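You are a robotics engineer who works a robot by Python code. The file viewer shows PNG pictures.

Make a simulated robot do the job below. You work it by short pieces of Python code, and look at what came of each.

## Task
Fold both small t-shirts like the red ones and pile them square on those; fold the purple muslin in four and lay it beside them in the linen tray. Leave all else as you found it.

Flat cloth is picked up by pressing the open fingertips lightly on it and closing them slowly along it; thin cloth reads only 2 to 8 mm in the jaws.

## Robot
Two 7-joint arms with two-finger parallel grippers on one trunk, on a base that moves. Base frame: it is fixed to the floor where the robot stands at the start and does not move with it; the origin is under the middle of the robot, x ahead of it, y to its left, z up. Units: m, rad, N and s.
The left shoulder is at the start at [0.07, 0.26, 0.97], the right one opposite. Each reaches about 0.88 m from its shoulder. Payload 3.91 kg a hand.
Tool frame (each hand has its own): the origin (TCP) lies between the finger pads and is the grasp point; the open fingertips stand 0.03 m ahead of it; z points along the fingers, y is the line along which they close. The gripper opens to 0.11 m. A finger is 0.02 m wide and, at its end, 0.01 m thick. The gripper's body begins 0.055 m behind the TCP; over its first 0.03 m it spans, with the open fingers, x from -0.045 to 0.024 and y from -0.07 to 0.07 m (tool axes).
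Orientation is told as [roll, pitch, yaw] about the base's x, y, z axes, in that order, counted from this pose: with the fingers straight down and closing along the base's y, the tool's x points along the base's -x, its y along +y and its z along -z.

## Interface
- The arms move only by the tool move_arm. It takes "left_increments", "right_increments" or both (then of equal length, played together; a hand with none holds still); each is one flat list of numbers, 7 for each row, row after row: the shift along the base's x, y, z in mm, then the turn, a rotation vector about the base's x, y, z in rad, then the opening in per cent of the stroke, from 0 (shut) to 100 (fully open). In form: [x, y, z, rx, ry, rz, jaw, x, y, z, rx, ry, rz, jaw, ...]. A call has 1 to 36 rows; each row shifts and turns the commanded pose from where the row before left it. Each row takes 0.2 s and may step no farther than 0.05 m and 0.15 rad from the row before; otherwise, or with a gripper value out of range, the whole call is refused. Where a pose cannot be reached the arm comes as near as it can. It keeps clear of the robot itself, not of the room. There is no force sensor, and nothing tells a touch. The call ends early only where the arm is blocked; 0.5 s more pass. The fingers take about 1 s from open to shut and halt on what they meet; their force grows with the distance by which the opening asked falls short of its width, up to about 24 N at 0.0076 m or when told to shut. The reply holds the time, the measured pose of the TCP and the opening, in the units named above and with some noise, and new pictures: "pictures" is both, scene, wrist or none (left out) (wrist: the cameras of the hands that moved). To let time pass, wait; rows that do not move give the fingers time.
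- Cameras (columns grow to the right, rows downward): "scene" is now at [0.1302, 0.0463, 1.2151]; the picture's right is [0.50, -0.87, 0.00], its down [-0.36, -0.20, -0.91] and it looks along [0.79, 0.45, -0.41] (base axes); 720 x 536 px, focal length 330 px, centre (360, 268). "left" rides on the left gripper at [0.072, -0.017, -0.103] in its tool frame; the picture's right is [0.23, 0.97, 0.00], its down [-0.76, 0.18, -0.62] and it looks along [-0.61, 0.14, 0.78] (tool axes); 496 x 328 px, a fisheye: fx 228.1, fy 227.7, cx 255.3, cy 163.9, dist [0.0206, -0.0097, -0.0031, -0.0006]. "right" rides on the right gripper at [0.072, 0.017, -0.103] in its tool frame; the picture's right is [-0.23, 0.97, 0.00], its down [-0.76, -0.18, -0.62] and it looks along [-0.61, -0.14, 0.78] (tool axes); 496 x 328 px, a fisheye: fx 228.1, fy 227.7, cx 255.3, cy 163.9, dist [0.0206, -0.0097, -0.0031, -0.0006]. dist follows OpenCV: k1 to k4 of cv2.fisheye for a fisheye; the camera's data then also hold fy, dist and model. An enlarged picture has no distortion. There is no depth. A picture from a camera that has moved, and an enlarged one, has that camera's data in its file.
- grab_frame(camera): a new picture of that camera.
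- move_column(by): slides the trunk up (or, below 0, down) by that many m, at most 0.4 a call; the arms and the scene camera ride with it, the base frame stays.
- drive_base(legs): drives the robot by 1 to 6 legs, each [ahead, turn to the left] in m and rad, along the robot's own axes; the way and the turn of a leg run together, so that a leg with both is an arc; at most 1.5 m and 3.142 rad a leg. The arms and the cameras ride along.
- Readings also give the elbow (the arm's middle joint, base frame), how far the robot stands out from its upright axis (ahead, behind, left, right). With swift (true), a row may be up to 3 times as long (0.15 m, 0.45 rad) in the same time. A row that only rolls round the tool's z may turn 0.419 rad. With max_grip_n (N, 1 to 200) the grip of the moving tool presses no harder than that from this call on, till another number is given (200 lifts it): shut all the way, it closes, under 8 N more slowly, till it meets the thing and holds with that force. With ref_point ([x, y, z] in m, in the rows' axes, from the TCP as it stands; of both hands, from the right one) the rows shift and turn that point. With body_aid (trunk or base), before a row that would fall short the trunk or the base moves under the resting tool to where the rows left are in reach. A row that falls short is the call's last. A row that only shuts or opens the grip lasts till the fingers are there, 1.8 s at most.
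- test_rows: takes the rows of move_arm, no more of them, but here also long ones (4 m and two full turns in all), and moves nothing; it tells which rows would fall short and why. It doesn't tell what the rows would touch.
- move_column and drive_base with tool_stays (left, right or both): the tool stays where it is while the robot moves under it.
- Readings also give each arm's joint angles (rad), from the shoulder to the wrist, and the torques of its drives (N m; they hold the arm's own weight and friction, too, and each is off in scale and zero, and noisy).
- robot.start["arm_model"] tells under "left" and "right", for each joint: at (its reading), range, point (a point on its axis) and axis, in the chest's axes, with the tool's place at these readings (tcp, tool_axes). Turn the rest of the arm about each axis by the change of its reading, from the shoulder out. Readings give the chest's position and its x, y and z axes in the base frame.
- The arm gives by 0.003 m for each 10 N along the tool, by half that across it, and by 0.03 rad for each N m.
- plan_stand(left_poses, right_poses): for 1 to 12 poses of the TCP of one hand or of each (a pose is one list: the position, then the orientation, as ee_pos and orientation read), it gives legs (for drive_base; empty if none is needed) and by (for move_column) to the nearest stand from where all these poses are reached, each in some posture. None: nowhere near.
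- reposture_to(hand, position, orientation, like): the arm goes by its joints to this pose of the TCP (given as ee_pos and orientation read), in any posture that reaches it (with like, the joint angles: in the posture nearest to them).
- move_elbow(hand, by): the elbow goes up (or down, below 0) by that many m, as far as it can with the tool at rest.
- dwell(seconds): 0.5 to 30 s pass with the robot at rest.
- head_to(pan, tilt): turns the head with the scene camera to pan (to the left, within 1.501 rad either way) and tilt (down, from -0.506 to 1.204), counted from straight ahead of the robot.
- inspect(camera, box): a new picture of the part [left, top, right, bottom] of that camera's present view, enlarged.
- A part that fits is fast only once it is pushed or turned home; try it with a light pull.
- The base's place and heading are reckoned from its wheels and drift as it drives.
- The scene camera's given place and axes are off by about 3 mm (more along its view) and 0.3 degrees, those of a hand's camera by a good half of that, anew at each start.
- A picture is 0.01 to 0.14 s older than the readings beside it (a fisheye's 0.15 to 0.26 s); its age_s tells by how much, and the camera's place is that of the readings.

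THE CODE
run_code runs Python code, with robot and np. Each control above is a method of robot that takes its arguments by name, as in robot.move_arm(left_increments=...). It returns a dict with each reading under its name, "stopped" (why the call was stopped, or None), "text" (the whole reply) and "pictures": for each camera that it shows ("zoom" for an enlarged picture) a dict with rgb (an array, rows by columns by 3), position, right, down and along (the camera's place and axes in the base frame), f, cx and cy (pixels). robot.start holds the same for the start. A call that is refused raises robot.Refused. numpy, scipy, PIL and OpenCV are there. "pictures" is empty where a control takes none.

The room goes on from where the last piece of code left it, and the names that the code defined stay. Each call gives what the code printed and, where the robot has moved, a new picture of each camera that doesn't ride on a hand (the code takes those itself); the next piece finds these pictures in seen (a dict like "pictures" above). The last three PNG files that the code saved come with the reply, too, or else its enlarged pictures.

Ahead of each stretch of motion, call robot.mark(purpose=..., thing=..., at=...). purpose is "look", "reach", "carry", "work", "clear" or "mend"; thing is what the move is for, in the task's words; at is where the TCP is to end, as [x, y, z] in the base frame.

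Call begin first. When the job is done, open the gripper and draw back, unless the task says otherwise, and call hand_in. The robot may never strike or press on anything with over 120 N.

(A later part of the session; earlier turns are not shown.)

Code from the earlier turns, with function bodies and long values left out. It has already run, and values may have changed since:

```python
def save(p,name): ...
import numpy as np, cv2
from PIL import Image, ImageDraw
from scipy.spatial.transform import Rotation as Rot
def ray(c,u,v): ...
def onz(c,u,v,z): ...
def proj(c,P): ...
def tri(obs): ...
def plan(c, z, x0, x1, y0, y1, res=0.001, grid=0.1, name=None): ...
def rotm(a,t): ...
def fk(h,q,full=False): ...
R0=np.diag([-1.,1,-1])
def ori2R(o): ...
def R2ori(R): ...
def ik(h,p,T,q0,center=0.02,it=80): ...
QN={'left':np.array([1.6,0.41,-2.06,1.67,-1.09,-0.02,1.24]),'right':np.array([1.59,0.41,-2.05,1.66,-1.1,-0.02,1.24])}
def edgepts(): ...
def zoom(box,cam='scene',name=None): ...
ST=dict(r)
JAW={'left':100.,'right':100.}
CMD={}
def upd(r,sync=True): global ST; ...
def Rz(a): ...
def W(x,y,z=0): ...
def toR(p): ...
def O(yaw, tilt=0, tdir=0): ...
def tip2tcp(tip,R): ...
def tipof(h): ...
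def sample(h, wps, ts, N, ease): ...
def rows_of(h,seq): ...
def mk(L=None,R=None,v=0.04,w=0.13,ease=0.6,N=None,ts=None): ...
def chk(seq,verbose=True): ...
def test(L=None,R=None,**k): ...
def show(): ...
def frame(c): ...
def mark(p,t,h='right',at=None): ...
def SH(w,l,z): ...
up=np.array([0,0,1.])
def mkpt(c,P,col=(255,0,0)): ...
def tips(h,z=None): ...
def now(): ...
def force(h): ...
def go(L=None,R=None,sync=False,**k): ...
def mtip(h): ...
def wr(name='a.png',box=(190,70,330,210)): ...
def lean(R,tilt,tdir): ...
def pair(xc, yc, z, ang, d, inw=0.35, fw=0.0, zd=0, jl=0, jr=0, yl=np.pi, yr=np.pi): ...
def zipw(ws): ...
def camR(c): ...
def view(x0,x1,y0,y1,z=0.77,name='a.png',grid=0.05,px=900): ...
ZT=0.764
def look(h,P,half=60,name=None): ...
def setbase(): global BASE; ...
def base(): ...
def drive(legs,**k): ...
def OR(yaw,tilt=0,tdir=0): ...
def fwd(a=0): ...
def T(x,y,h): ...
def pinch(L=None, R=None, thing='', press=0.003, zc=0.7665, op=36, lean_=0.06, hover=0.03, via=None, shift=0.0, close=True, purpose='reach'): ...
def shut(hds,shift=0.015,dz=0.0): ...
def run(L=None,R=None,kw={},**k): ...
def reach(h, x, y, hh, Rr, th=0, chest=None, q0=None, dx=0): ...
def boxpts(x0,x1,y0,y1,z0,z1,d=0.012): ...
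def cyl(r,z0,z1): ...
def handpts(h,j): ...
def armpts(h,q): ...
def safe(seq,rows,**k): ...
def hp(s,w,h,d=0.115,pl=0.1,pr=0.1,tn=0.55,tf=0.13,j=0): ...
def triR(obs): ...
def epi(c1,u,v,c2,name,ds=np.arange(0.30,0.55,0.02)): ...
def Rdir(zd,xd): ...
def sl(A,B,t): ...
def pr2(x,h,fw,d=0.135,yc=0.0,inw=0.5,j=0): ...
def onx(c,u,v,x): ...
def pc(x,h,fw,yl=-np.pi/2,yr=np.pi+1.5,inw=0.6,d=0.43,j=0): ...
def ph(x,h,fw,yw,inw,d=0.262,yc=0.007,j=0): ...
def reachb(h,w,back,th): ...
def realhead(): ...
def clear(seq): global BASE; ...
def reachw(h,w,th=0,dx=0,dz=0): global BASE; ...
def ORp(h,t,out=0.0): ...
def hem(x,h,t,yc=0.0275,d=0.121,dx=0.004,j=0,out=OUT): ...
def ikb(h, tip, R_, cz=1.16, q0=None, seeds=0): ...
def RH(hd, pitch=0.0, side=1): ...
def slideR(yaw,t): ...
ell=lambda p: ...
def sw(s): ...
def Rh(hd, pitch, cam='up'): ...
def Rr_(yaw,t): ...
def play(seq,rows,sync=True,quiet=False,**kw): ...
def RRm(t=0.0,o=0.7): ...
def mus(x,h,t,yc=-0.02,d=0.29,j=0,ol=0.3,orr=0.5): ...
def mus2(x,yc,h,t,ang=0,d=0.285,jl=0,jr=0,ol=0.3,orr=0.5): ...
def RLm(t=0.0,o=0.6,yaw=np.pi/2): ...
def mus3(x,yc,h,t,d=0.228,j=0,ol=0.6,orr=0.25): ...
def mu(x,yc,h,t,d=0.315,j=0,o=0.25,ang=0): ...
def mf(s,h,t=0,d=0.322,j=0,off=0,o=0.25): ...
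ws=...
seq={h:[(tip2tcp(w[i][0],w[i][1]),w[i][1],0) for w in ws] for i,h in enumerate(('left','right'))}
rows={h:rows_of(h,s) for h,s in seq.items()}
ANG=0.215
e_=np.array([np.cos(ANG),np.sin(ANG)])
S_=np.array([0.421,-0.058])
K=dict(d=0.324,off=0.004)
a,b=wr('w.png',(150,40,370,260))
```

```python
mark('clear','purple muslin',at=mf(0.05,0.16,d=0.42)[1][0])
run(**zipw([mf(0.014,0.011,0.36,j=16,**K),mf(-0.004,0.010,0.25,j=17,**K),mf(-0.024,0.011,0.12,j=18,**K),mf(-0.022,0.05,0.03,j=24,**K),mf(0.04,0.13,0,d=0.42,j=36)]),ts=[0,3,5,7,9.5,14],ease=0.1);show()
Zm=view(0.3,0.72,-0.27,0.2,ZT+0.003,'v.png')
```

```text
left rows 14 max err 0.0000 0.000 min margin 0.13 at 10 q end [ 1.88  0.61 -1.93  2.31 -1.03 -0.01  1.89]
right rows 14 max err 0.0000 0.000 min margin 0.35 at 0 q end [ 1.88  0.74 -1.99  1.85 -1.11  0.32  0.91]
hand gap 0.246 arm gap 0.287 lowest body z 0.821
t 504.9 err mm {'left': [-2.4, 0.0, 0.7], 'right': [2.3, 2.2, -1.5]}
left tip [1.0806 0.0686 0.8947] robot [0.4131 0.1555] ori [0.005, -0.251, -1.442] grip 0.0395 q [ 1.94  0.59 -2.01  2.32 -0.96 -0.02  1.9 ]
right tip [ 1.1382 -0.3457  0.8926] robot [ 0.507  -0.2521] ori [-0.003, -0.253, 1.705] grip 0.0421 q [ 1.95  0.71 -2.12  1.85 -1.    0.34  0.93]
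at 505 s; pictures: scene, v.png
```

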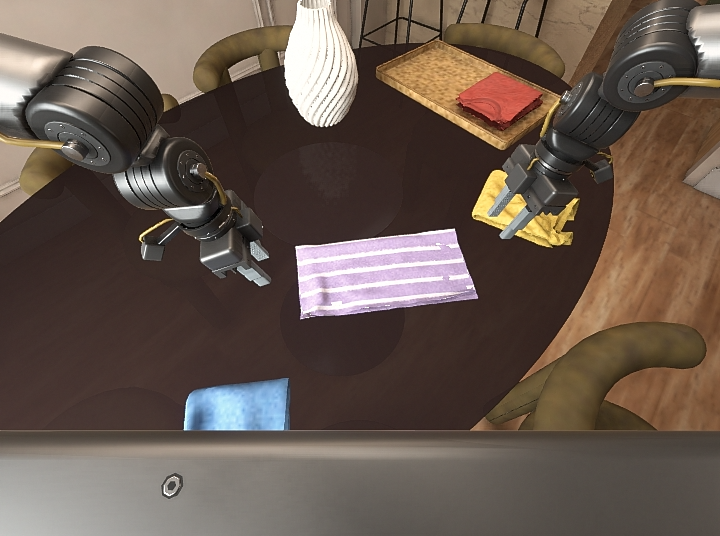

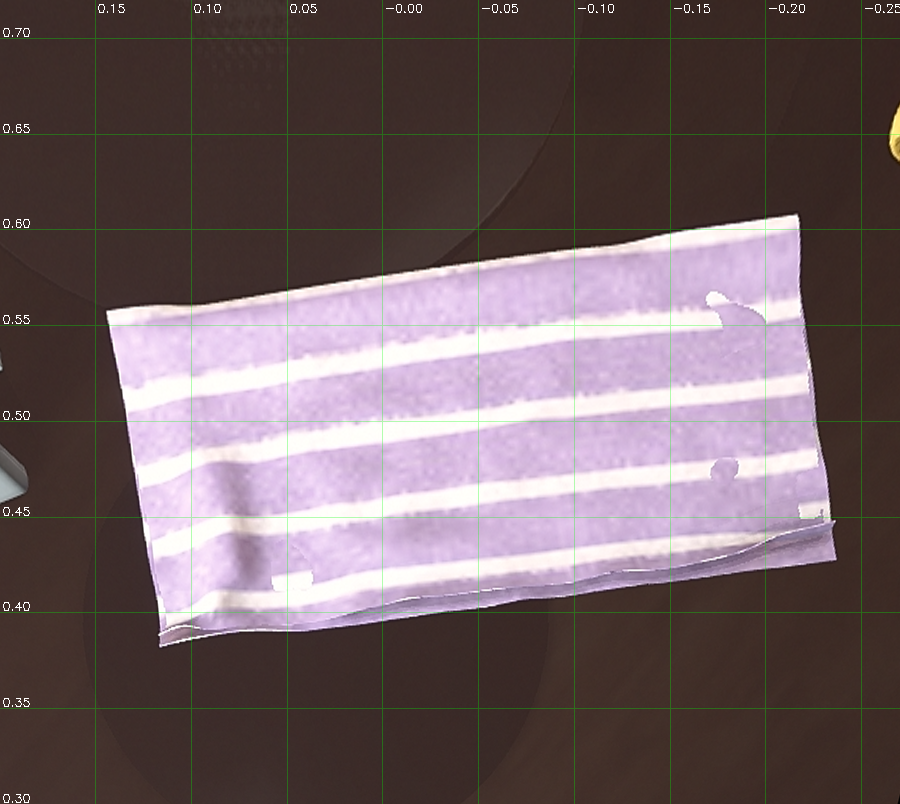

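```python
MUS=[W(*p,0.767) for p in((0.428,-0.237),(0.607,-0.218),(0.557,0.143),(0.382,0.116))];print(np.round(MUS,3))
s=frame('scene');BLF=[onz(s,288,379,0.785),onz(s,186,390,0.785)];print(np.round(BLF,3))
YEL=[onz(s,*uv,0.785) for uv in((472,215),(495,171),(578,198),(555,247))];print(np.round(YEL,3))
def toB(p,B): return Rz(-B[2])@(np.array(p)-[B[0],B[1],0])
ax=0.03;yl=0.135
def RRp(tilt,tdir,ax): # right hand pressing: fingers point toward tdir, closing line level
    return lean(Rz(tdir+np.pi)@R0,tilt,tdir)
for B in((0.12,-0.17,0.45),(0.15,-0.15,0.45),(0.15,-0.15,0.6),(0.18,-0.1,0.5),(0.15,-0.05,0.4),(0.12,-0.05,0.3),(0.18,-0.2,0.65)):
  for cz in(1.16,1.08):
    tl=toB((0.688,yl,0.785),B);o=[]
    for side in(1,-1):
        bb=ikb('left',tl,RH(ax-B[2],0.08,side),cz,q0=QN['left']*[1,1,1,1,0,1,0]+[0,0,0,0,0,0,-0.3 if side==1 else 2.6]);o.append('-' if bb is None else '%.2f j7 %.2f'%(bb[0],bb[1][6]))
    for x in(0.85,0.75):
        tr=toB((x,yl,0.785),B);bb=ikb('right',tr,RRp(0.7,0.8,ax),cz);o.append('-' if bb is None else 'R %.2f e%.2f'%(bb[0],bb[1][3]))
    print(B,cz,tl.round(2),tr.round(2),o)
```

```text
[[ 1.061 -0.324  0.767]
 [ 1.241 -0.321  0.767]
 [ 1.223  0.043  0.767]
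 [ 1.046  0.032  0.767]]
[[0.93  0.049 0.785]
 [0.927 0.217 0.785]]
[[ 1.263 -0.361  0.785]
 [ 1.403 -0.46   0.785]
 [ 1.293 -0.628  0.785]
 [ 1.158 -0.514  0.785]]
(0.12, -0.17, 0.45) 1.16 [0.64 0.03 0.78] [0.7  0.   0.78] ['0.69 j7 -0.83', '0.74 j7 2.21', 'R 0.47 e0.64', 'R 0.63 e1.23']
(0.12, -0.17, 0.45) 1.08 [0.64 0.03 0.78] [0.7  0.   0.78] ['0.71 j7 -0.88', '0.77 j7 2.19', 'R 0.54 e0.83', 'R 0.66 e1.34']
(0.15, -0.15, 0.45) 1.16 [0.61 0.02 0.78] [ 0.66 -0.    0.78] ['0.64 j7 -0.96', '0.72 j7 2.12', 'R 0.62 e0.97', 'R 0.70 e1.41']
(0.15, -0.15, 0.45) 1.08 [0.61 0.02 0.78] [ 0.66 -0.    0.78] ['0.64 j7 -1.05', '0.67 j7 2.05', 'R 0.66 e1.10', 'R 0.72 e1.52']
(0.15, -0.15, 0.6) 1.16 [ 0.6  -0.07  0.78] [ 0.66 -0.1   0.78] ['0.63 j7 -0.87', '0.62 j7 2.16', 'R 0.70 e1.15', 'R 0.75 e1.55']
(0.15, -0.15, 0.6) 1.08 [ 0.6  -0.07  0.78] [ 0.66 -0.1   0.78] ['0.68 j7 -0.92', '0.67 j7 2.14', 'R 0.73 e1.27', 'R 0.78 e1.65']
(0.18, -0.1, 0.5) 1.16 [ 0.56 -0.04  0.78] [ 0.61 -0.07  0.78] ['0.61 j7 -1.15', '0.66 j7 1.96', 'R 0.73 e1.35', 'R 0.76 e1.70']
(0.18, -0.1, 0.5) 1.08 [ 0.56 -0.04  0.78] [ 0.61 -0.07  0.78] ['0.60 j7 -1.29', '0.63 j7 1.83', 'R 0.76 e1.45', 'R 0.71 e1.81']
(0.15, -0.05, 0.4) 1.16 [ 0.57 -0.04  0.78] [ 0.62 -0.06  0.78] ['0.55 j7 -1.24', '0.57 j7 1.87', 'R 0.72 e1.25', 'R 0.75 e1.65']
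(0.15, -0.05, 0.4) 1.08 [ 0.57 -0.04  0.78] [ 0.62 -0.06  0.78] ['0.54 j7 -1.44', '0.57 j7 1.69', 'R 0.75 e1.37', 'R 0.76 e1.76']
(0.12, -0.05, 0.3) 1.16 [0.6  0.01 0.78] [ 0.66 -0.01  0.78] ['0.52 j7 -1.21', '0.57 j7 1.90', 'R 0.60 e0.97', 'R 0.72 e1.45']
(0.12, -0.05, 0.3) 1.08 [0.6  0.01 0.78] [ 0.66 -0.01  0.78] ['0.52 j7 -1.42', '0.54 j7 1.70', 'R 0.65 e1.11', 'R 0.74 e1.56']
(0.18, -0.2, 0.65) 1.16 [ 0.61 -0.04  0.78] [ 0.66 -0.08  0.78] ['0.72 j7 -0.81', '0.71 j7 2.22', 'R 0.71 e1.16', 'R 0.75 e1.53']
(0.18, -0.2, 0.65) 1.08 [ 0.61 -0.04  0.78] [ 0.66 -0.08  0.78] ['0.76 j7 -0.83', '0.76 j7 2.23', 'R 0.73 e1.28', 'R 0.78 e1.64']
at 505 s; pictures: none, as the robot has not moved
```

```python
for x in(0.40,0.5,0.58):
  for hd_ in(-1.57,-1.2):
    for side in(1,-1):
      o=[]
      for y,z,pt in((0.04,0.835,0.5),(-0.02,0.92,1.0),(-0.08,1.0,1.45)):
        best=None
        for j7 in(-2,0,2):
          bb=ikb('left',(x,y,z),RH(hd_,pt,side),1.16,q0=np.r_[QN['left'][:6],j7])
          if bb is not None and(best is None or bb[0]>best[0]): best=bb
        o.append('-' if best is None else '%.2f j7 %.2f'%(best[0],best[1][6]))
      print(x,hd_,side,o)
```

```text
0.4 -1.57 1 ['0.41 j7 -0.59', '0.32 j7 0.23', '0.30 j7 0.46']
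0.4 -1.57 -1 ['0.41 j7 2.52', '0.09 j7 -2.91', '0.29 j7 -2.66']
0.4 -1.2 1 ['0.21 j7 -0.52', '0.19 j7 0.75', '0.29 j7 0.86']
0.4 -1.2 -1 ['0.21 j7 2.62', '0.19 j7 -2.39', '0.28 j7 -2.28']
0.5 -1.57 1 ['0.76 j7 -0.66', '0.63 j7 -0.04', '0.26 j7 0.12']
0.5 -1.57 -1 ['0.59 j7 2.41', '-', '0.10 j7 -2.91']
0.5 -1.2 1 ['0.50 j7 -0.46', '0.53 j7 0.40', '0.26 j7 0.52']
0.5 -1.2 -1 ['0.33 j7 2.67', '0.29 j7 -2.71', '0.24 j7 -2.58']
0.58 -1.57 1 ['0.94 j7 -0.64', '0.63 j7 -0.23', '0.13 j7 -0.15']
0.58 -1.57 -1 ['0.65 j7 2.35', '0.22 j7 2.78', '0.13 j7 2.85']
0.58 -1.2 1 ['0.79 j7 -0.51', '0.62 j7 0.19', '0.15 j7 0.23']
0.58 -1.2 -1 ['0.41 j7 2.60', '0.16 j7 -2.84', '0.13 j7 -2.74']
at 505 s; pictures: none, as the robot has not moved
```

```python
mark('reach','blue t-shirt',at=[0.66,0.135,0.785])
drive([[-0.5,0.45]]);show()
Zm=view(0.45,0.9,-0.25,0.25,ZT,'v.png')
```

```text
t 508.3 base [0.1585, -0.12, 0.382] (array([ 0.158 , -0.1223,  1.1572]), np.float64(0.37996787420265127))
left tip [0.4847 0.1749 0.8939] robot [0.4136 0.1548] ori [0.0, -0.249, -0.972] grip 0.0395 q [ 1.94  0.59 -2.01  2.32 -0.96 -0.01  1.9 ]
right tip [ 0.7221 -0.1701  0.8946] robot [ 0.5061 -0.2536] ori [0.001, -0.25, 2.171] grip 0.039 q [ 1.97  0.7  -2.15  1.86 -0.98  0.36  0.94]
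at 508 s; pictures: scene, v.png
```

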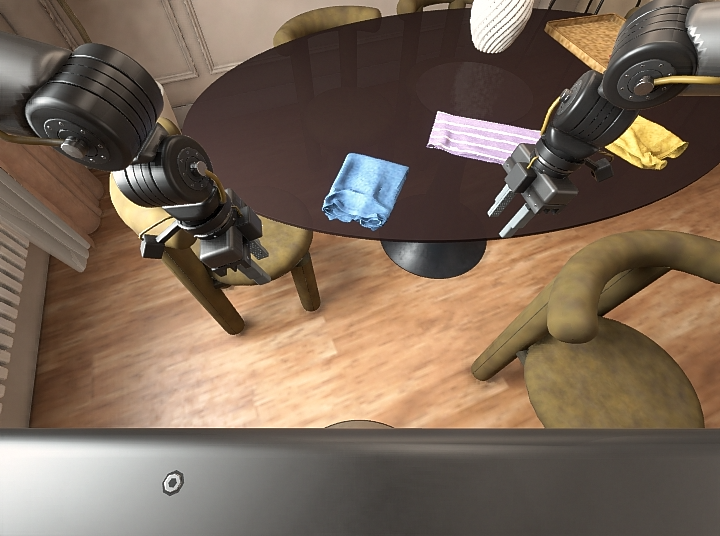

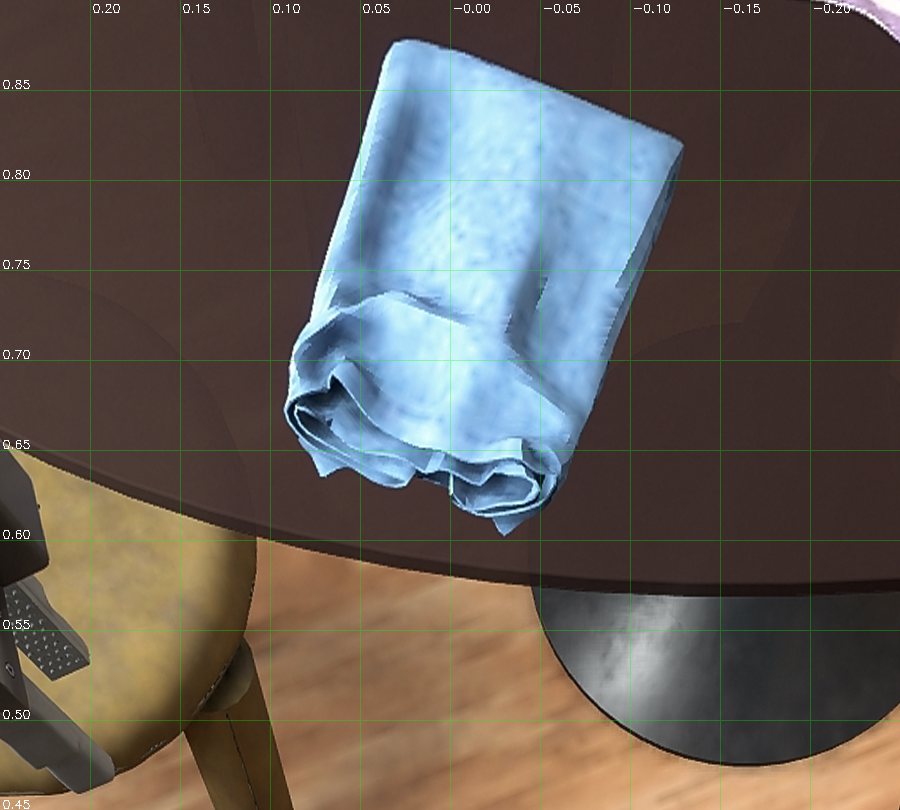

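```python
Zs=zoom((310,180,410,250),'scene','s.png')
cs=camR(Zs)
AX=-0.32;ea=np.array([np.cos(AX),np.sin(AX)]);en=np.array([-ea[1],ea[0]])
N0=np.array([0.62,0.02])
def PA(s,n=0,z=0.785): p=N0+s*ea+n*en;return W(p[0],p[1],z)
def RHw(hd,pitch,side): return Rz(base()[1])@RH(hd,pitch,side)
def RPw(tilt,tdir): return lean(OR(tdir+np.pi),tilt,base()[1]+tdir)
for s in(-0.2,-0.1,-0.035):
    bb=ikb('left',toR(PA(s)),RH(AX,0.05,-1),1.157,q0=np.array(ST['left_joint angles']));print(s,bb)
for s in(0.16,0.06):
    for tl,td in((0.6,0.9),(0.7,1.0),(0.6,0.7)): print(s,tl,td,reachw('right',(PA(s),RPw(tl,td),0)))
```

```text
-0.2 (np.float64(0.45409476576967567), array([-0.0549,  0.4351, -1.1644,  2.0592,  0.8824, -0.181 ,  1.5952]))
-0.1 (np.float64(0.6083306187249121), array([ 0.2095,  0.3514, -1.2058,  1.8449,  0.8577, -0.3079,  1.7652]))
-0.035 (np.float64(0.6446202037963619), array([ 0.3742,  0.2937, -1.2469,  1.6622,  0.8215, -0.3525,  1.9145]))
0.16 0.6 0.9 0.40 e0.57
0.16 0.7 1.0 0.47 e0.62
0.16 0.6 0.7 0.44 e0.71
0.06 0.6 0.9 0.61 e1.24
0.06 0.7 1.0 0.67 e1.27
0.06 0.6 0.7 0.60 e1.29
at 508 s; pictures: s.png
```

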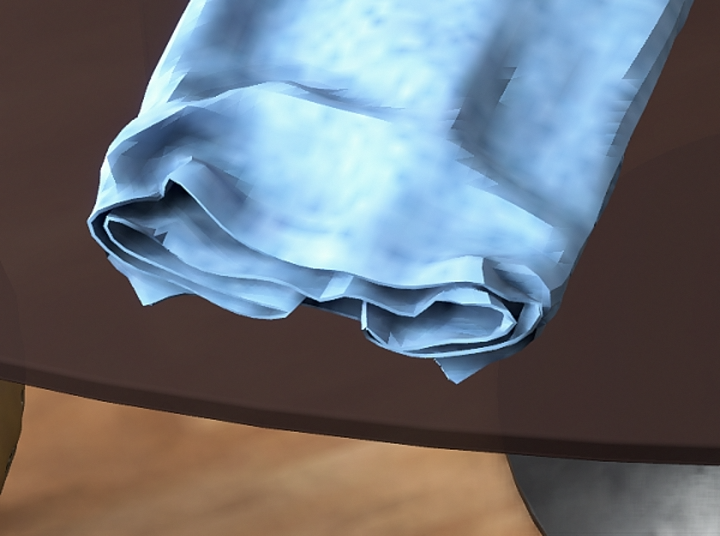

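```python
c_,a_=base();q0=np.array(ST['left_joint angles'])
def jpath(h,q0,q1,n):
    out=[]
    for s in np.linspace(0,1,n+1)[1:]:
        p,R_=fk(h,q0+(q1-q0)*s);R_=Rz(a_)@R_;out.append((Rz(a_)@p+c_+0.03*R_[:,2],R_))
    return out
q1=ikb('left',toR(PA(-0.15)),RH(AX,0.05,-1),1.157,q0=q0)[1];print(q1)
jp=jpath('left',q0,q1,6)
for (p,R_),s in zip(jp,np.linspace(0,1,7)[1:]):
    print(toR(p).round(3),(Rz(-a_)@R_[:,2]).round(2),(Rz(-a_)@R_[:,0]).round(2),'elbow',(fk('left',q0+(q1-q0)*s,True)[2][3]+[0,0,1.157]).round(2))
s=frame('scene')
print('chair',toR(onz(s,150,225,0.75)),toR(onz(s,118,185,0.77)), toR([0.51,0.46,0.77]))
```

```text
[ 0.0765  0.3921 -1.1783  1.9624  0.8711 -0.2527  1.6699]
[0.366 0.025 0.877] [-0.12 -0.61 -0.78] [-0.28  0.78 -0.56] elbow [0.41 0.43 1.17]
[ 0.344 -0.072  0.904] [-0.16 -0.88 -0.44] [-0.49  0.46 -0.74] elbow [0.4  0.42 1.07]
[ 0.366 -0.12   0.941] [ 0.01 -1.   -0.08] [-0.71  0.05 -0.71] elbow [0.36 0.41 0.97]
[ 0.423 -0.109  0.946] [ 0.34 -0.93  0.15] [-0.79 -0.37 -0.48] elbow [0.3  0.4  0.89]
[ 0.477 -0.043  0.892] [ 0.71 -0.69  0.16] [-0.66 -0.73 -0.19] elbow [0.21 0.39 0.83]
[0.478 0.067 0.785] [ 0.95 -0.31 -0.05] [-0.31 -0.95  0.  ] elbow [0.11 0.38 0.8 ]
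chair [0.6319 0.5009 0.75  ] [0.7459 0.6102 0.77  ] [0.5429 0.4102 0.77  ]
at 508 s; pictures: none, as the robot has not moved
```

```python
Rp_=RPw(0.6,0.8);RLg_=RHw(AX,0.03,-1)
pos=[(0.42,0.11,0.89),(0.435,0.07,0.885),(0.45,0.045,0.875),(0.465,0.04,0.855),(0.475,0.052,0.822)]
Lw=[(W(*p),jp[i][1],36+8*(i+1)) for i,p in enumerate(pos)]+[(PA(-0.14,0,0.787),RLg_,82)]
R0r=CMD['right'][1];t0=tipof('right');tgt=PA(0.155,0,ZT+0.0186)
Rw=[(t0+(tgt+0.07*up-t0)*s_,sl(R0r,Rp_,s_),36+9*s_) for s_ in(0.25,0.5,0.75)]+[(tgt+0.065*up,Rp_,45),(tgt+0.03*up,Rp_,45),(tgt,Rp_,45)]
print(np.linalg.norm(Rot.from_matrix(Rp_@R0r.T).as_rotvec()))
seq,rows=mk(Lw,Rw,ease=0.4,w=0.14);clear(seq);test(Lw,Rw,ease=0.4,w=0.14)
```

```text
2.245713614178971
hand gap 0.193 arm gap 0.232 lowest body z 0.718
left rows 27 max err 0.0000 0.000 min margin 0.22 at 0 q end [-0.06  0.29 -0.91  1.95  0.62 -0.19  1.62]
right rows 27 max err 0.0000 0.000 min margin 0.40 at 2 q end [ 1.38  0.04 -1.69  0.63 -0.75  0.1  -1.75]
every row is in reach
at 508 s; pictures: scene
```

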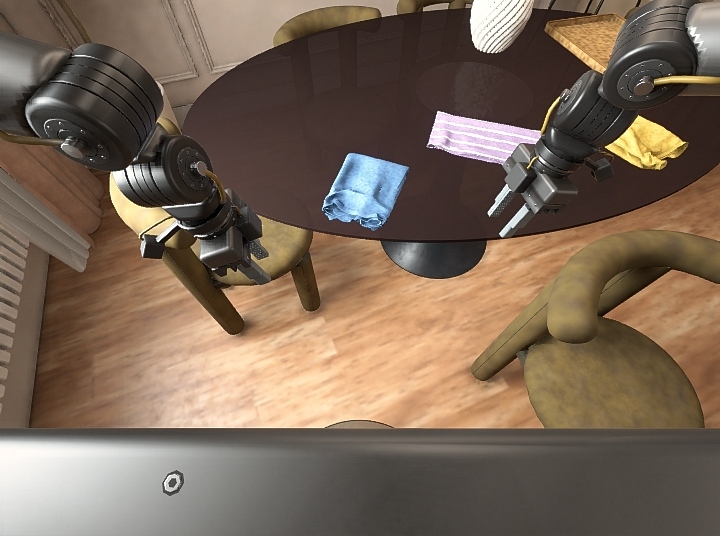

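```python
mark('reach','blue t-shirt',at=tgt+0.025*up)
go(Lw,Rw,ease=0.4,w=0.14);show();print(ST['left_elbow'],toR(ST['left_elbow']))
c=frame('left');Image.fromarray(c['rgb']).resize((992,656),Image.LANCZOS).save('l.png')
```

```text
t 514.3 err mm {'left': [-0.4, 1.1, 0.1], 'right': [2.5, 0.8, 0.3]}
left tip [0.5862 0.1188 0.7872] robot [0.4871 0.0651] ori [-1.543, 0.0, 1.627] grip 0.0905 q [ 0.24  0.42 -1.41  1.92  1.06 -0.28  1.75]
right tip [0.8835 0.1363 0.7829] robot [ 0.7697 -0.029 ] ori [-0.001, 0.597, -1.964] grip 0.0494 q [ 1.51  0.01 -2.23  0.74 -0.41  0.31 -1.27]
[0.1602, 0.2982, 0.8134] [0.158  0.3897 0.8134]
at 515 s; pictures: scene, l.png
```

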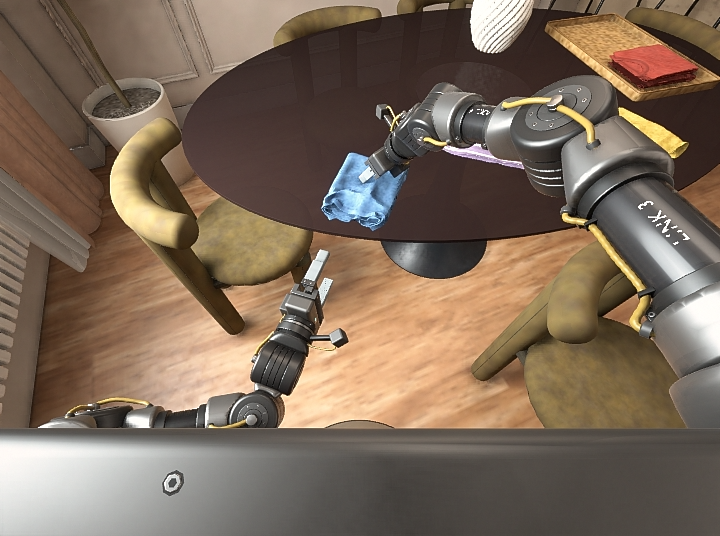

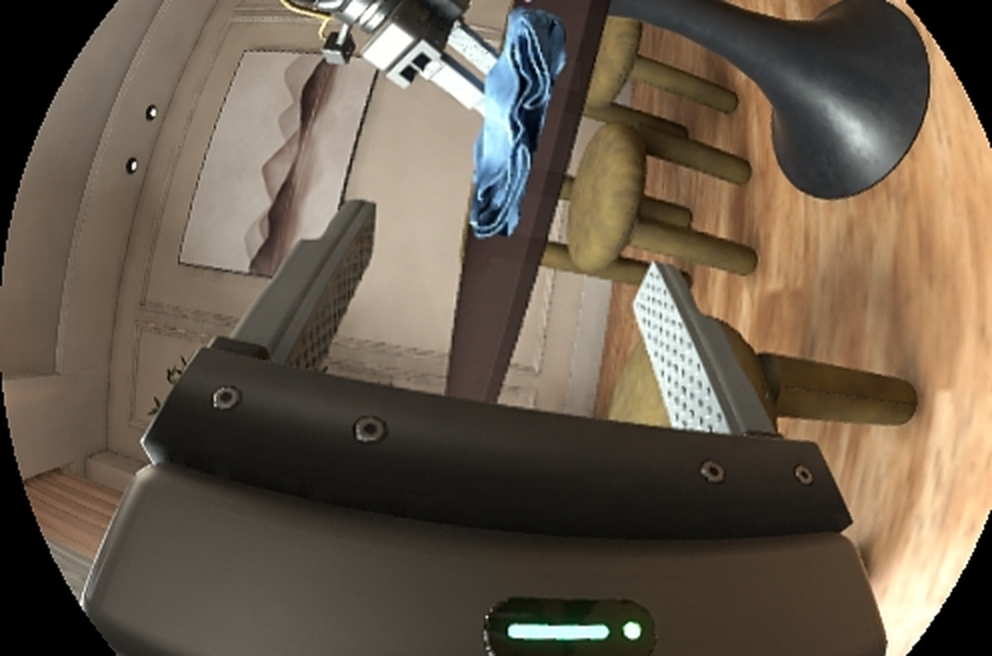

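```python
mark('reach','blue t-shirt',at=PA(-0.067,0,0.785))
go(L=[(PA(-0.06,0,0.785),RLg_,82),(PA(-0.038,0,0.785),RLg_,82),(PA(-0.0379,0,0.785),RLg_,82)],
   R=[(PA(0.13,0,ZT+0.018),Rp_,45),(PA(0.085,0,ZT+0.018),Rp_,45),(PA(0.045,0,ZT+0.018),Rp_,45)],ts=[0,4,7,10],ease=0.4);show()
c=frame('left');Image.fromarray(c['rgb']).resize((992,656),Image.LANCZOS).save('l.png')
Zm=view(0.45,0.8,-0.15,0.2,ZT+0.01,'v.png',grid=0.02)
```

```text
t 516.9 err mm {'left': [0.1, 2.0, 0.1], 'right': [1.7, -0.2, 1.4]}
left tip [0.6886 0.1259 0.7852] robot [0.5849 0.0337] ori [-1.544, -0.001, 1.627] grip 0.0907 q [ 0.41  0.31 -1.33  1.65  0.88 -0.34  1.95]
right tip [0.773  0.1288 0.7835] robot [0.6643 0.0051] ori [-0.001, 0.603, -1.964] grip 0.0494 q [ 1.59  0.15 -2.15  1.37 -0.47 -0.14 -1.12]
at 517 s; pictures: scene, l.png, v.png
```

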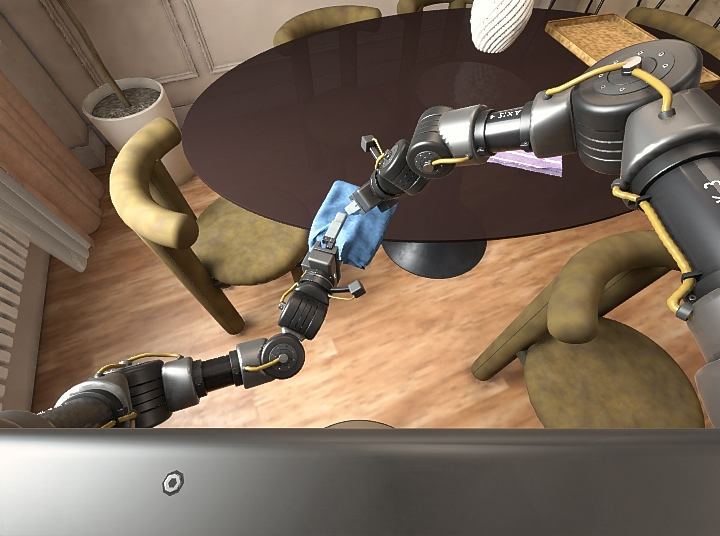

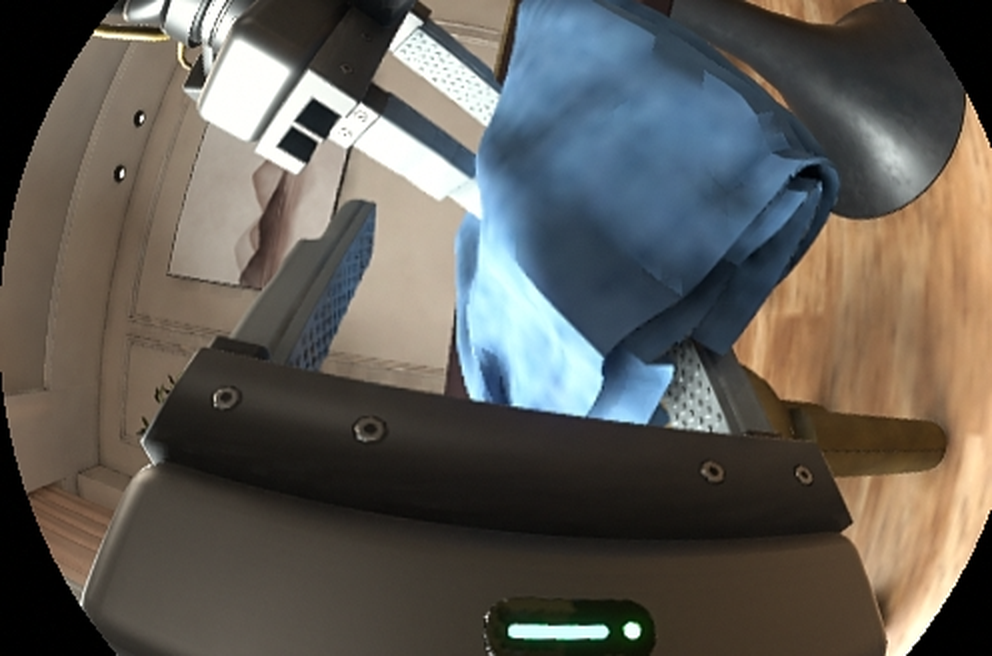

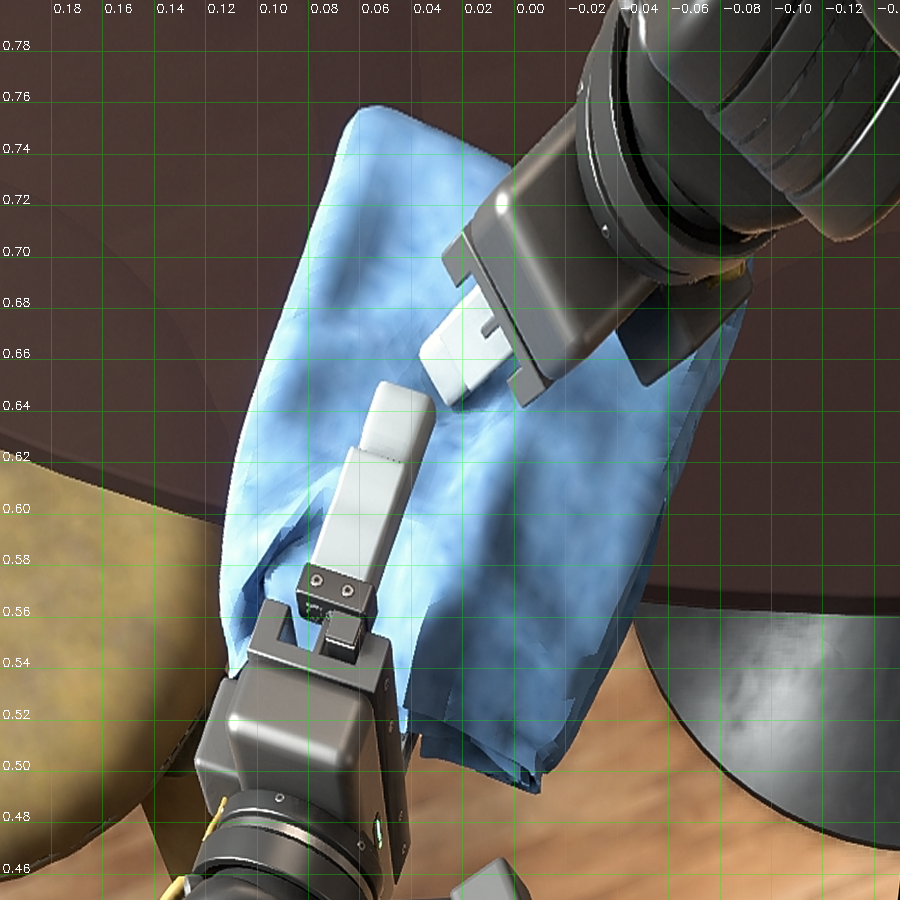

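```python
a=zoom((270,60,430,220),'left');Image.fromarray(np.rot90(a['rgb'],-1)).resize((900,900),Image.LANCZOS).save('lz.png')
c2=frame('right');Image.fromarray(c2['rgb']).resize((992,656),Image.LANCZOS).save('r.png')
```

```text
at 517 s; pictures: lz.png, r.png
```

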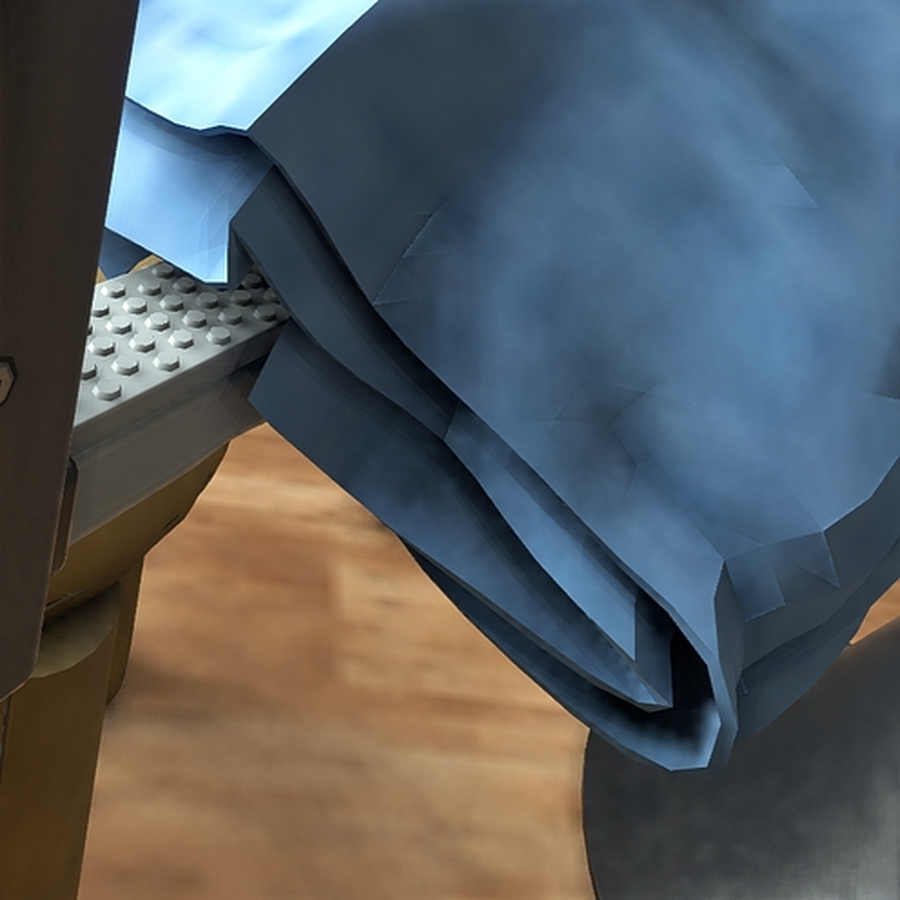

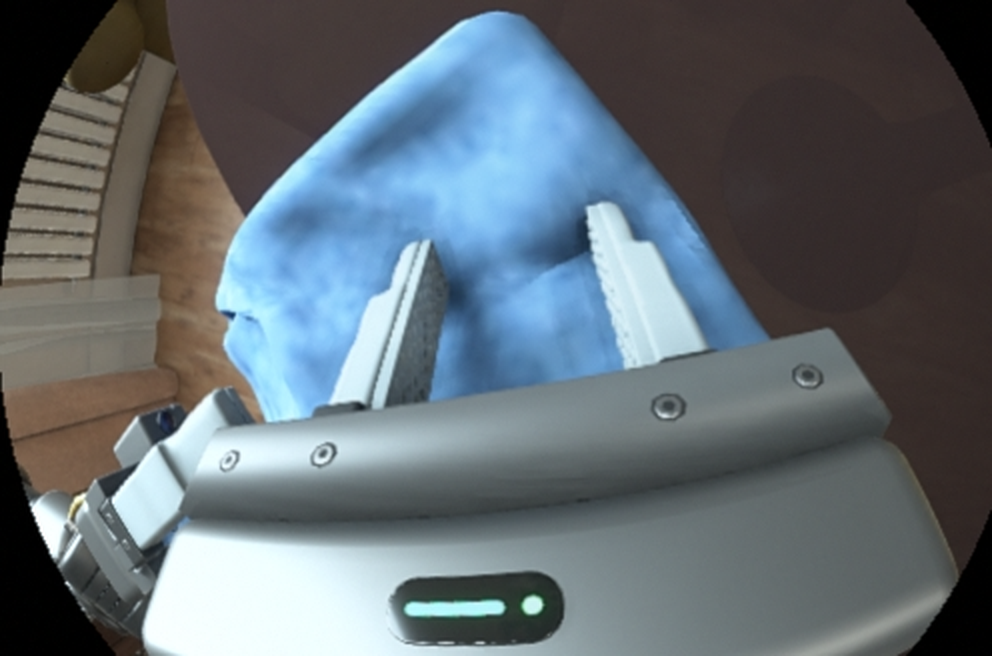

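```python
go(L=[(PA(-0.038,0,0.784),RLg_,55),(PA(-0.038,0,0.779),RLg_,20),(PA(-0.038,0,0.775),RLg_,0),(PA(-0.038,0,0.7748),RLg_,0)],ts=[0,2,4,5,6],ease=0);show()
c=frame('left');Image.fromarray(np.rot90(c['rgb'],-1)).resize((656,992),Image.LANCZOS).save('l.png')
Zm=view(0.45,0.8,-0.15,0.2,ZT+0.01,'v.png',grid=0.02)
```

```text
t 519.3 err mm {'left': [0.5, 1.0, 0.4]}
left tip [0.6889 0.125  0.7752] robot [0.5848 0.0328] ori [-1.541, 0.0, 1.632] grip 0.0076 q [ 0.41  0.3  -1.35  1.61  0.9  -0.32  1.98]
right tip [0.773  0.129  0.7834] robot [0.6644 0.0053] ori [-0.003, 0.601, -1.965] grip 0.0494 q [ 1.59  0.15 -2.15  1.36 -0.47 -0.13 -1.12]
at 519 s; pictures: scene, l.png, v.png
```

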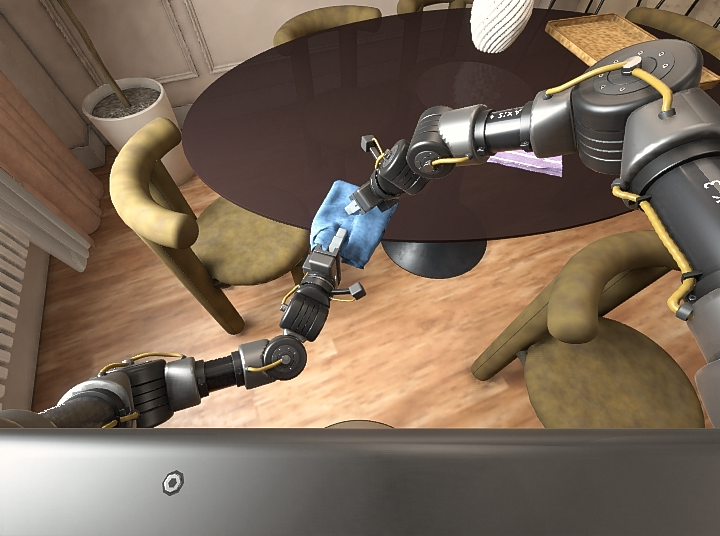

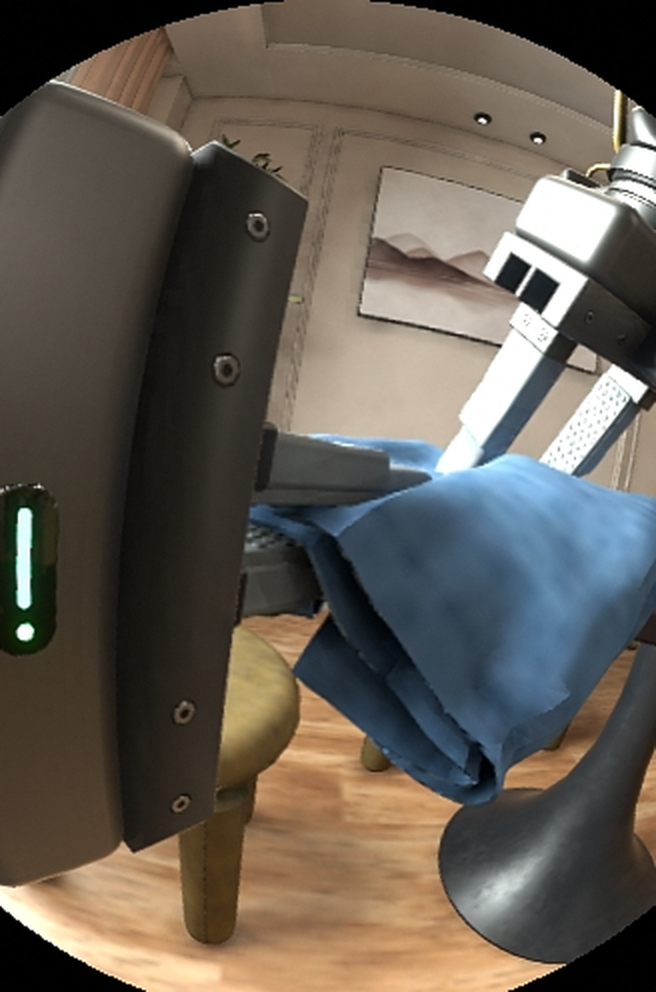

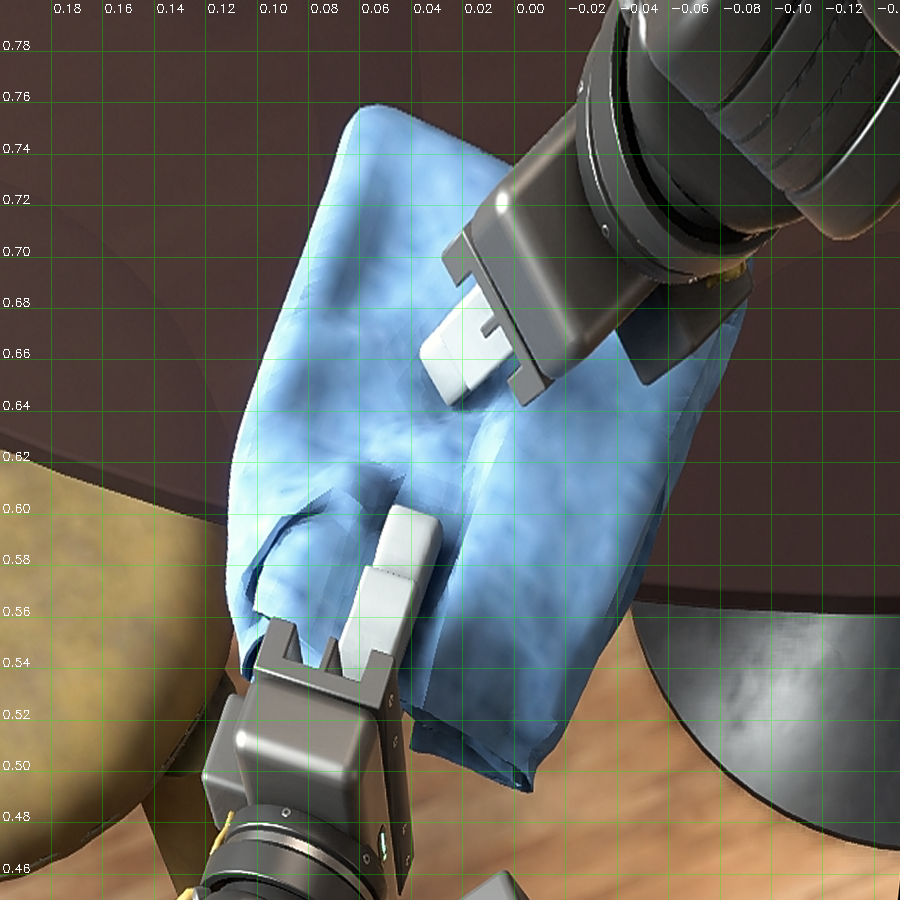

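```python
def LH(hd,pitch,roll): # roll 0: camera on the right; roll pi: camera on the left (by way of clockwise yaw)
    return RHw(hd,pitch,-1)@Rz(roll)
print((Rz(-base()[1])@LH(-1.3,1.3,np.pi/2))[:,0].round(2))
Lw=[(PA(-0.04,0,0.80),LH(AX-0.02,0.2,0),0),(PA(-0.04,0,0.86),LH(AX-0.25,0.6,0.0),0),(W(0.57,0.04,0.93),LH(-1.0,1.05,0.1),0),(W(0.54,0.06,0.985),LH(-1.3,1.3,0.9),0),(W(0.5,0.08,1.02),LH(-1.45,1.35,2.0),0),(W(0.48,0.09,1.04),LH(-1.5,1.35,np.pi),0)]
t0=tipof('right');Rtr=OR(np.pi)
Rw=[(t0+0.04*up-0.02*Rp_[:,2],Rp_,45),(W(0.63,-0.12,0.89),sl(Rp_,Rtr,0.3),45),(W(0.56,-0.2,0.94),sl(Rp_,Rtr,0.6),45),(W(0.49,-0.23,0.96),sl(Rp_,Rtr,0.85),45),(W(0.45,-0.24,0.97),Rtr,45),(W(0.44,-0.24,0.97),Rtr,45)]
# the right hand leaves first
Lw=[(tipof('left')+0.001*up,CMD['left'][1],0)]+Lw;Rw=Rw+[Rw[-1]]
TS=[0,2.5,5,9,15,22,30,38]
seq,rows=mk(Lw,Rw,ts=TS,ease=0.2,w=0.14);clear(seq);res=chk(seq);print(len(seq['left']),res['left'][:,2].round(2))
t=robot.test_rows(**{h+'_increments':a[:36].ravel().tolist() for h,a in rows.items()});print(t['text'])
```

```text
[-0.26  0.93 -0.27]
hand gap 0.043 arm gap 0.138 lowest body z 0.706
left rows 46 max err 0.0169 0.349 min margin 0.00 at 12 q end [ 2.2   0.38 -1.91  1.93 -1.03  0.5   0.14]
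right rows 46 max err 0.0000 0.000 min margin 0.32 at 25 q end [ 2.21  0.59 -2.1   2.18 -1.15  0.34 -0.04]
46 [0.62 0.66 0.67 0.67 0.68 0.68 0.68 0.61 0.55 0.51 0.49 0.1  0.   0.   0.   0.   0.   0.   0.   0.   0.   0.05 0.17 0.28 0.38 0.39 0.4  0.42 0.43 0.44 0.44
 0.44 0.44 0.44 0.44 0.44 0.45 0.45 0.45 0.44 0.44 0.44 0.44 0.44 0.44 0.44]
left hand would fall short: row 13, 14, 15, 16, 17, 18, 19 (row 13: joint 5, 7 at its end (1 is at the shoulder); short by 0.006 m and 0.035 rad; another posture of the arm reaches the last pose; with body_aid the robot looks for a place from which the rows are in reach)
at 519 s; pictures: scene
```

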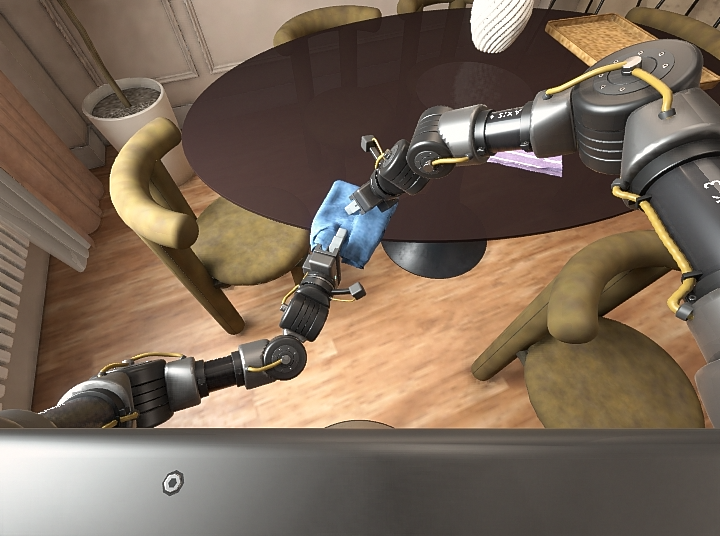

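```python
def tryL(mid):
    Lw=[(tipof('left')+0.001*up,CMD['left'][1],0),(PA(-0.04,0,0.80),LH(AX-0.05,0.15,0),0)]+mid+[(W(0.5,0.08,1.02),LH(-1.5,1.35,2.2),0),(W(0.48,0.09,1.04),LH(-1.5,1.35,np.pi),0)]
    seq,rows=mk(Lw,Rw,ts=TS,ease=0.2,w=0.14);res=chk(seq,False);print(len(seq['left']),res['left'][:,2].round(2)[8:28],res['left'][:,0].max())
    t=robot.test_rows(**{h+'_increments':a[:36].ravel().tolist() for h,a in rows.items()});print(t['text'][:200]);return Lw
TS=[0,2.5,5,10,16,23,31,38]
La=tryL([(W(0.585,0.035,0.865),LH(-0.8,0.5,0.1),0),(W(0.57,0.04,0.94),LH(-1.3,0.9,0.35),0),(W(0.54,0.06,0.99),LH(-1.5,1.2,1.1),0)])
Lb=tryL([(W(0.585,0.035,0.865),LH(-0.7,0.5,0.2),0),(W(0.57,0.04,0.94),LH(-1.15,0.9,0.6),0),(W(0.54,0.06,0.99),LH(-1.4,1.2,1.3),0)])
```

```text
47 [0.6  0.56 0.54 0.54 0.39 0.32 0.27 0.24 0.23 0.23 0.25 0.29 0.37 0.41 0.43 0.43 0.44 0.44 0.44 0.44] 5.946838538569096e-16
every row is in reach
47 [0.6  0.56 0.53 0.51 0.49 0.39 0.33 0.29 0.27 0.28 0.31 0.36 0.41 0.42 0.44 0.44 0.45 0.45 0.45 0.45] 5.946838538569096e-16
every row is in reach
at 519 s; pictures: scene
```

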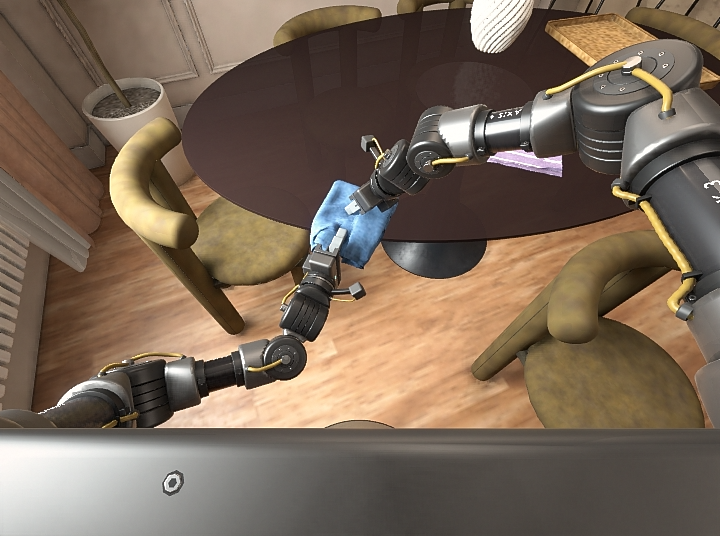

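```python
mark('carry','blue t-shirt',at=W(0.48,0.09,1.07))
go(La,Rw,ts=TS,ease=0.2,w=0.14);show()
Zs=zoom((230,40,400,230),'scene','s.png')
c=frame('left');c2=frame('right');Image.fromarray(np.hstack([c['rgb'],c2['rgb']])).resize((1488,492),Image.LANCZOS).save('w.png')
```

```text
t 530.1 err mm {'left': [-0.6, -0.3, -0.6], 'right': [1.9, 0.5, -1.8]}
left tip [0.5697 0.1389 1.0394] robot [0.4792 0.0899] ori [0.223, -0.003, -2.69] grip 0.0074 q [ 2.13  0.4  -1.79  1.92 -1.14  0.47  0.12]
right tip [ 0.6576 -0.1815  0.9682] robot [ 0.442  -0.2403] ori [0.002, 0.003, -2.759] grip 0.0495 q [ 2.17  0.6  -2.04  2.18 -1.2   0.33 -0.05]
at 531 s; pictures: scene, s.png, w.png
```

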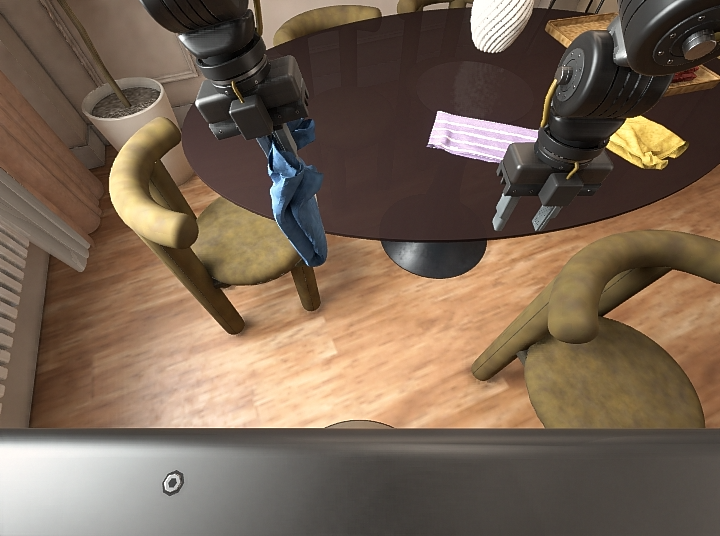

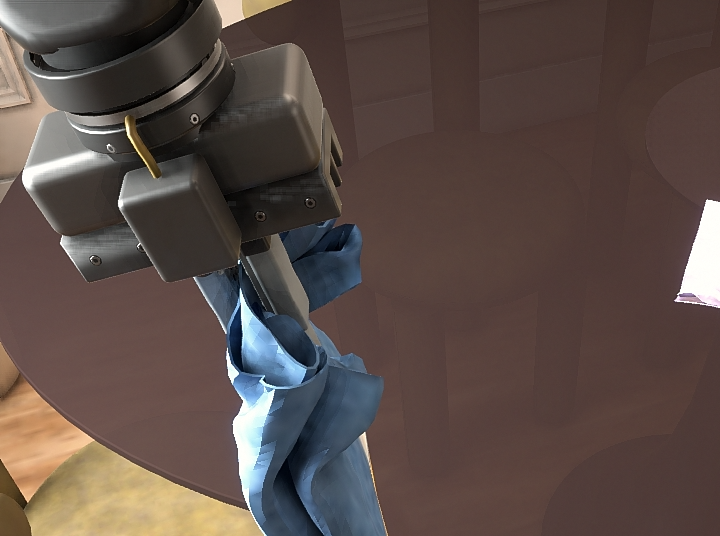

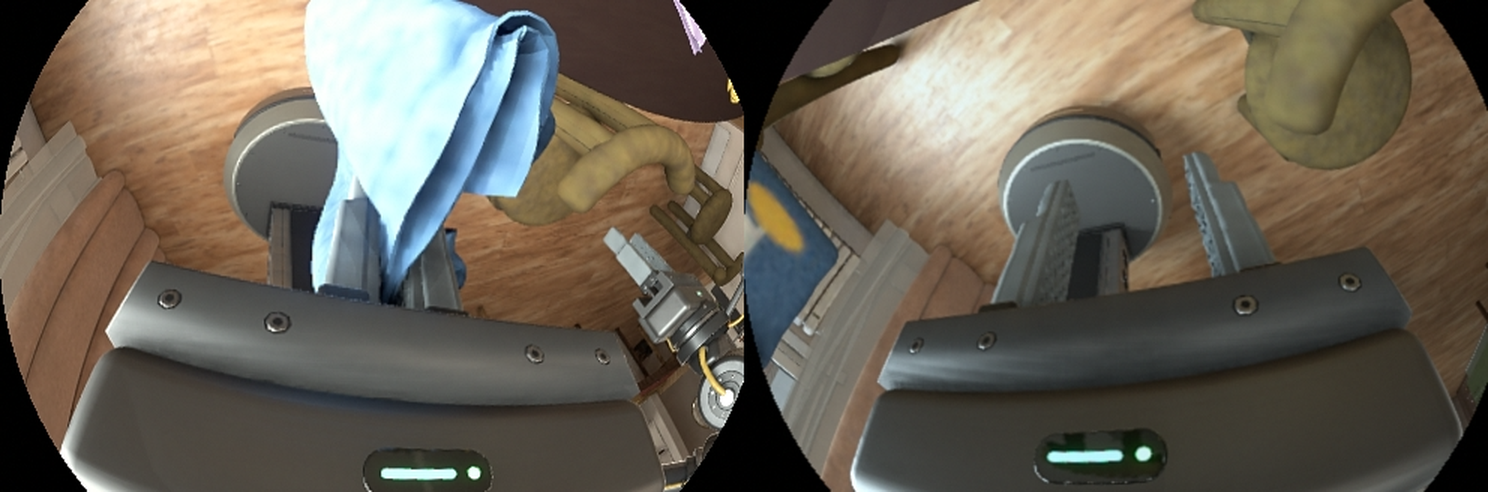

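```python
mark('carry','blue t-shirt',at=[1.64,-0.52,1.07])
drive([[0,-1.7]]);JAW['left']=0.;show()
s=frame('scene');plan(s,0.0,-0.3,2.2,-2.4,0.0,0.003,0.25,'p.png')
```

```text
t 535.6 base [0.1586, -0.1216, -1.336] (array([ 0.158 , -0.1227,  1.1582]), np.float64(-1.3385031520903197))
left tip [ 0.3565 -0.5696  1.0397] robot [0.4805 0.0902] ori [0.222, -0.003, 1.871] grip 0.0073 q [ 2.14  0.4  -1.82  1.92 -1.12  0.47  0.12]
right tip [ 0.0255 -0.6061  0.9682] robot [ 0.4399 -0.2402] ori [0.0, 0.003, 1.806] grip 0.0495 q [ 2.18  0.6  -2.06  2.18 -1.18  0.33 -0.05]
at 536 s; pictures: scene, p.png
```

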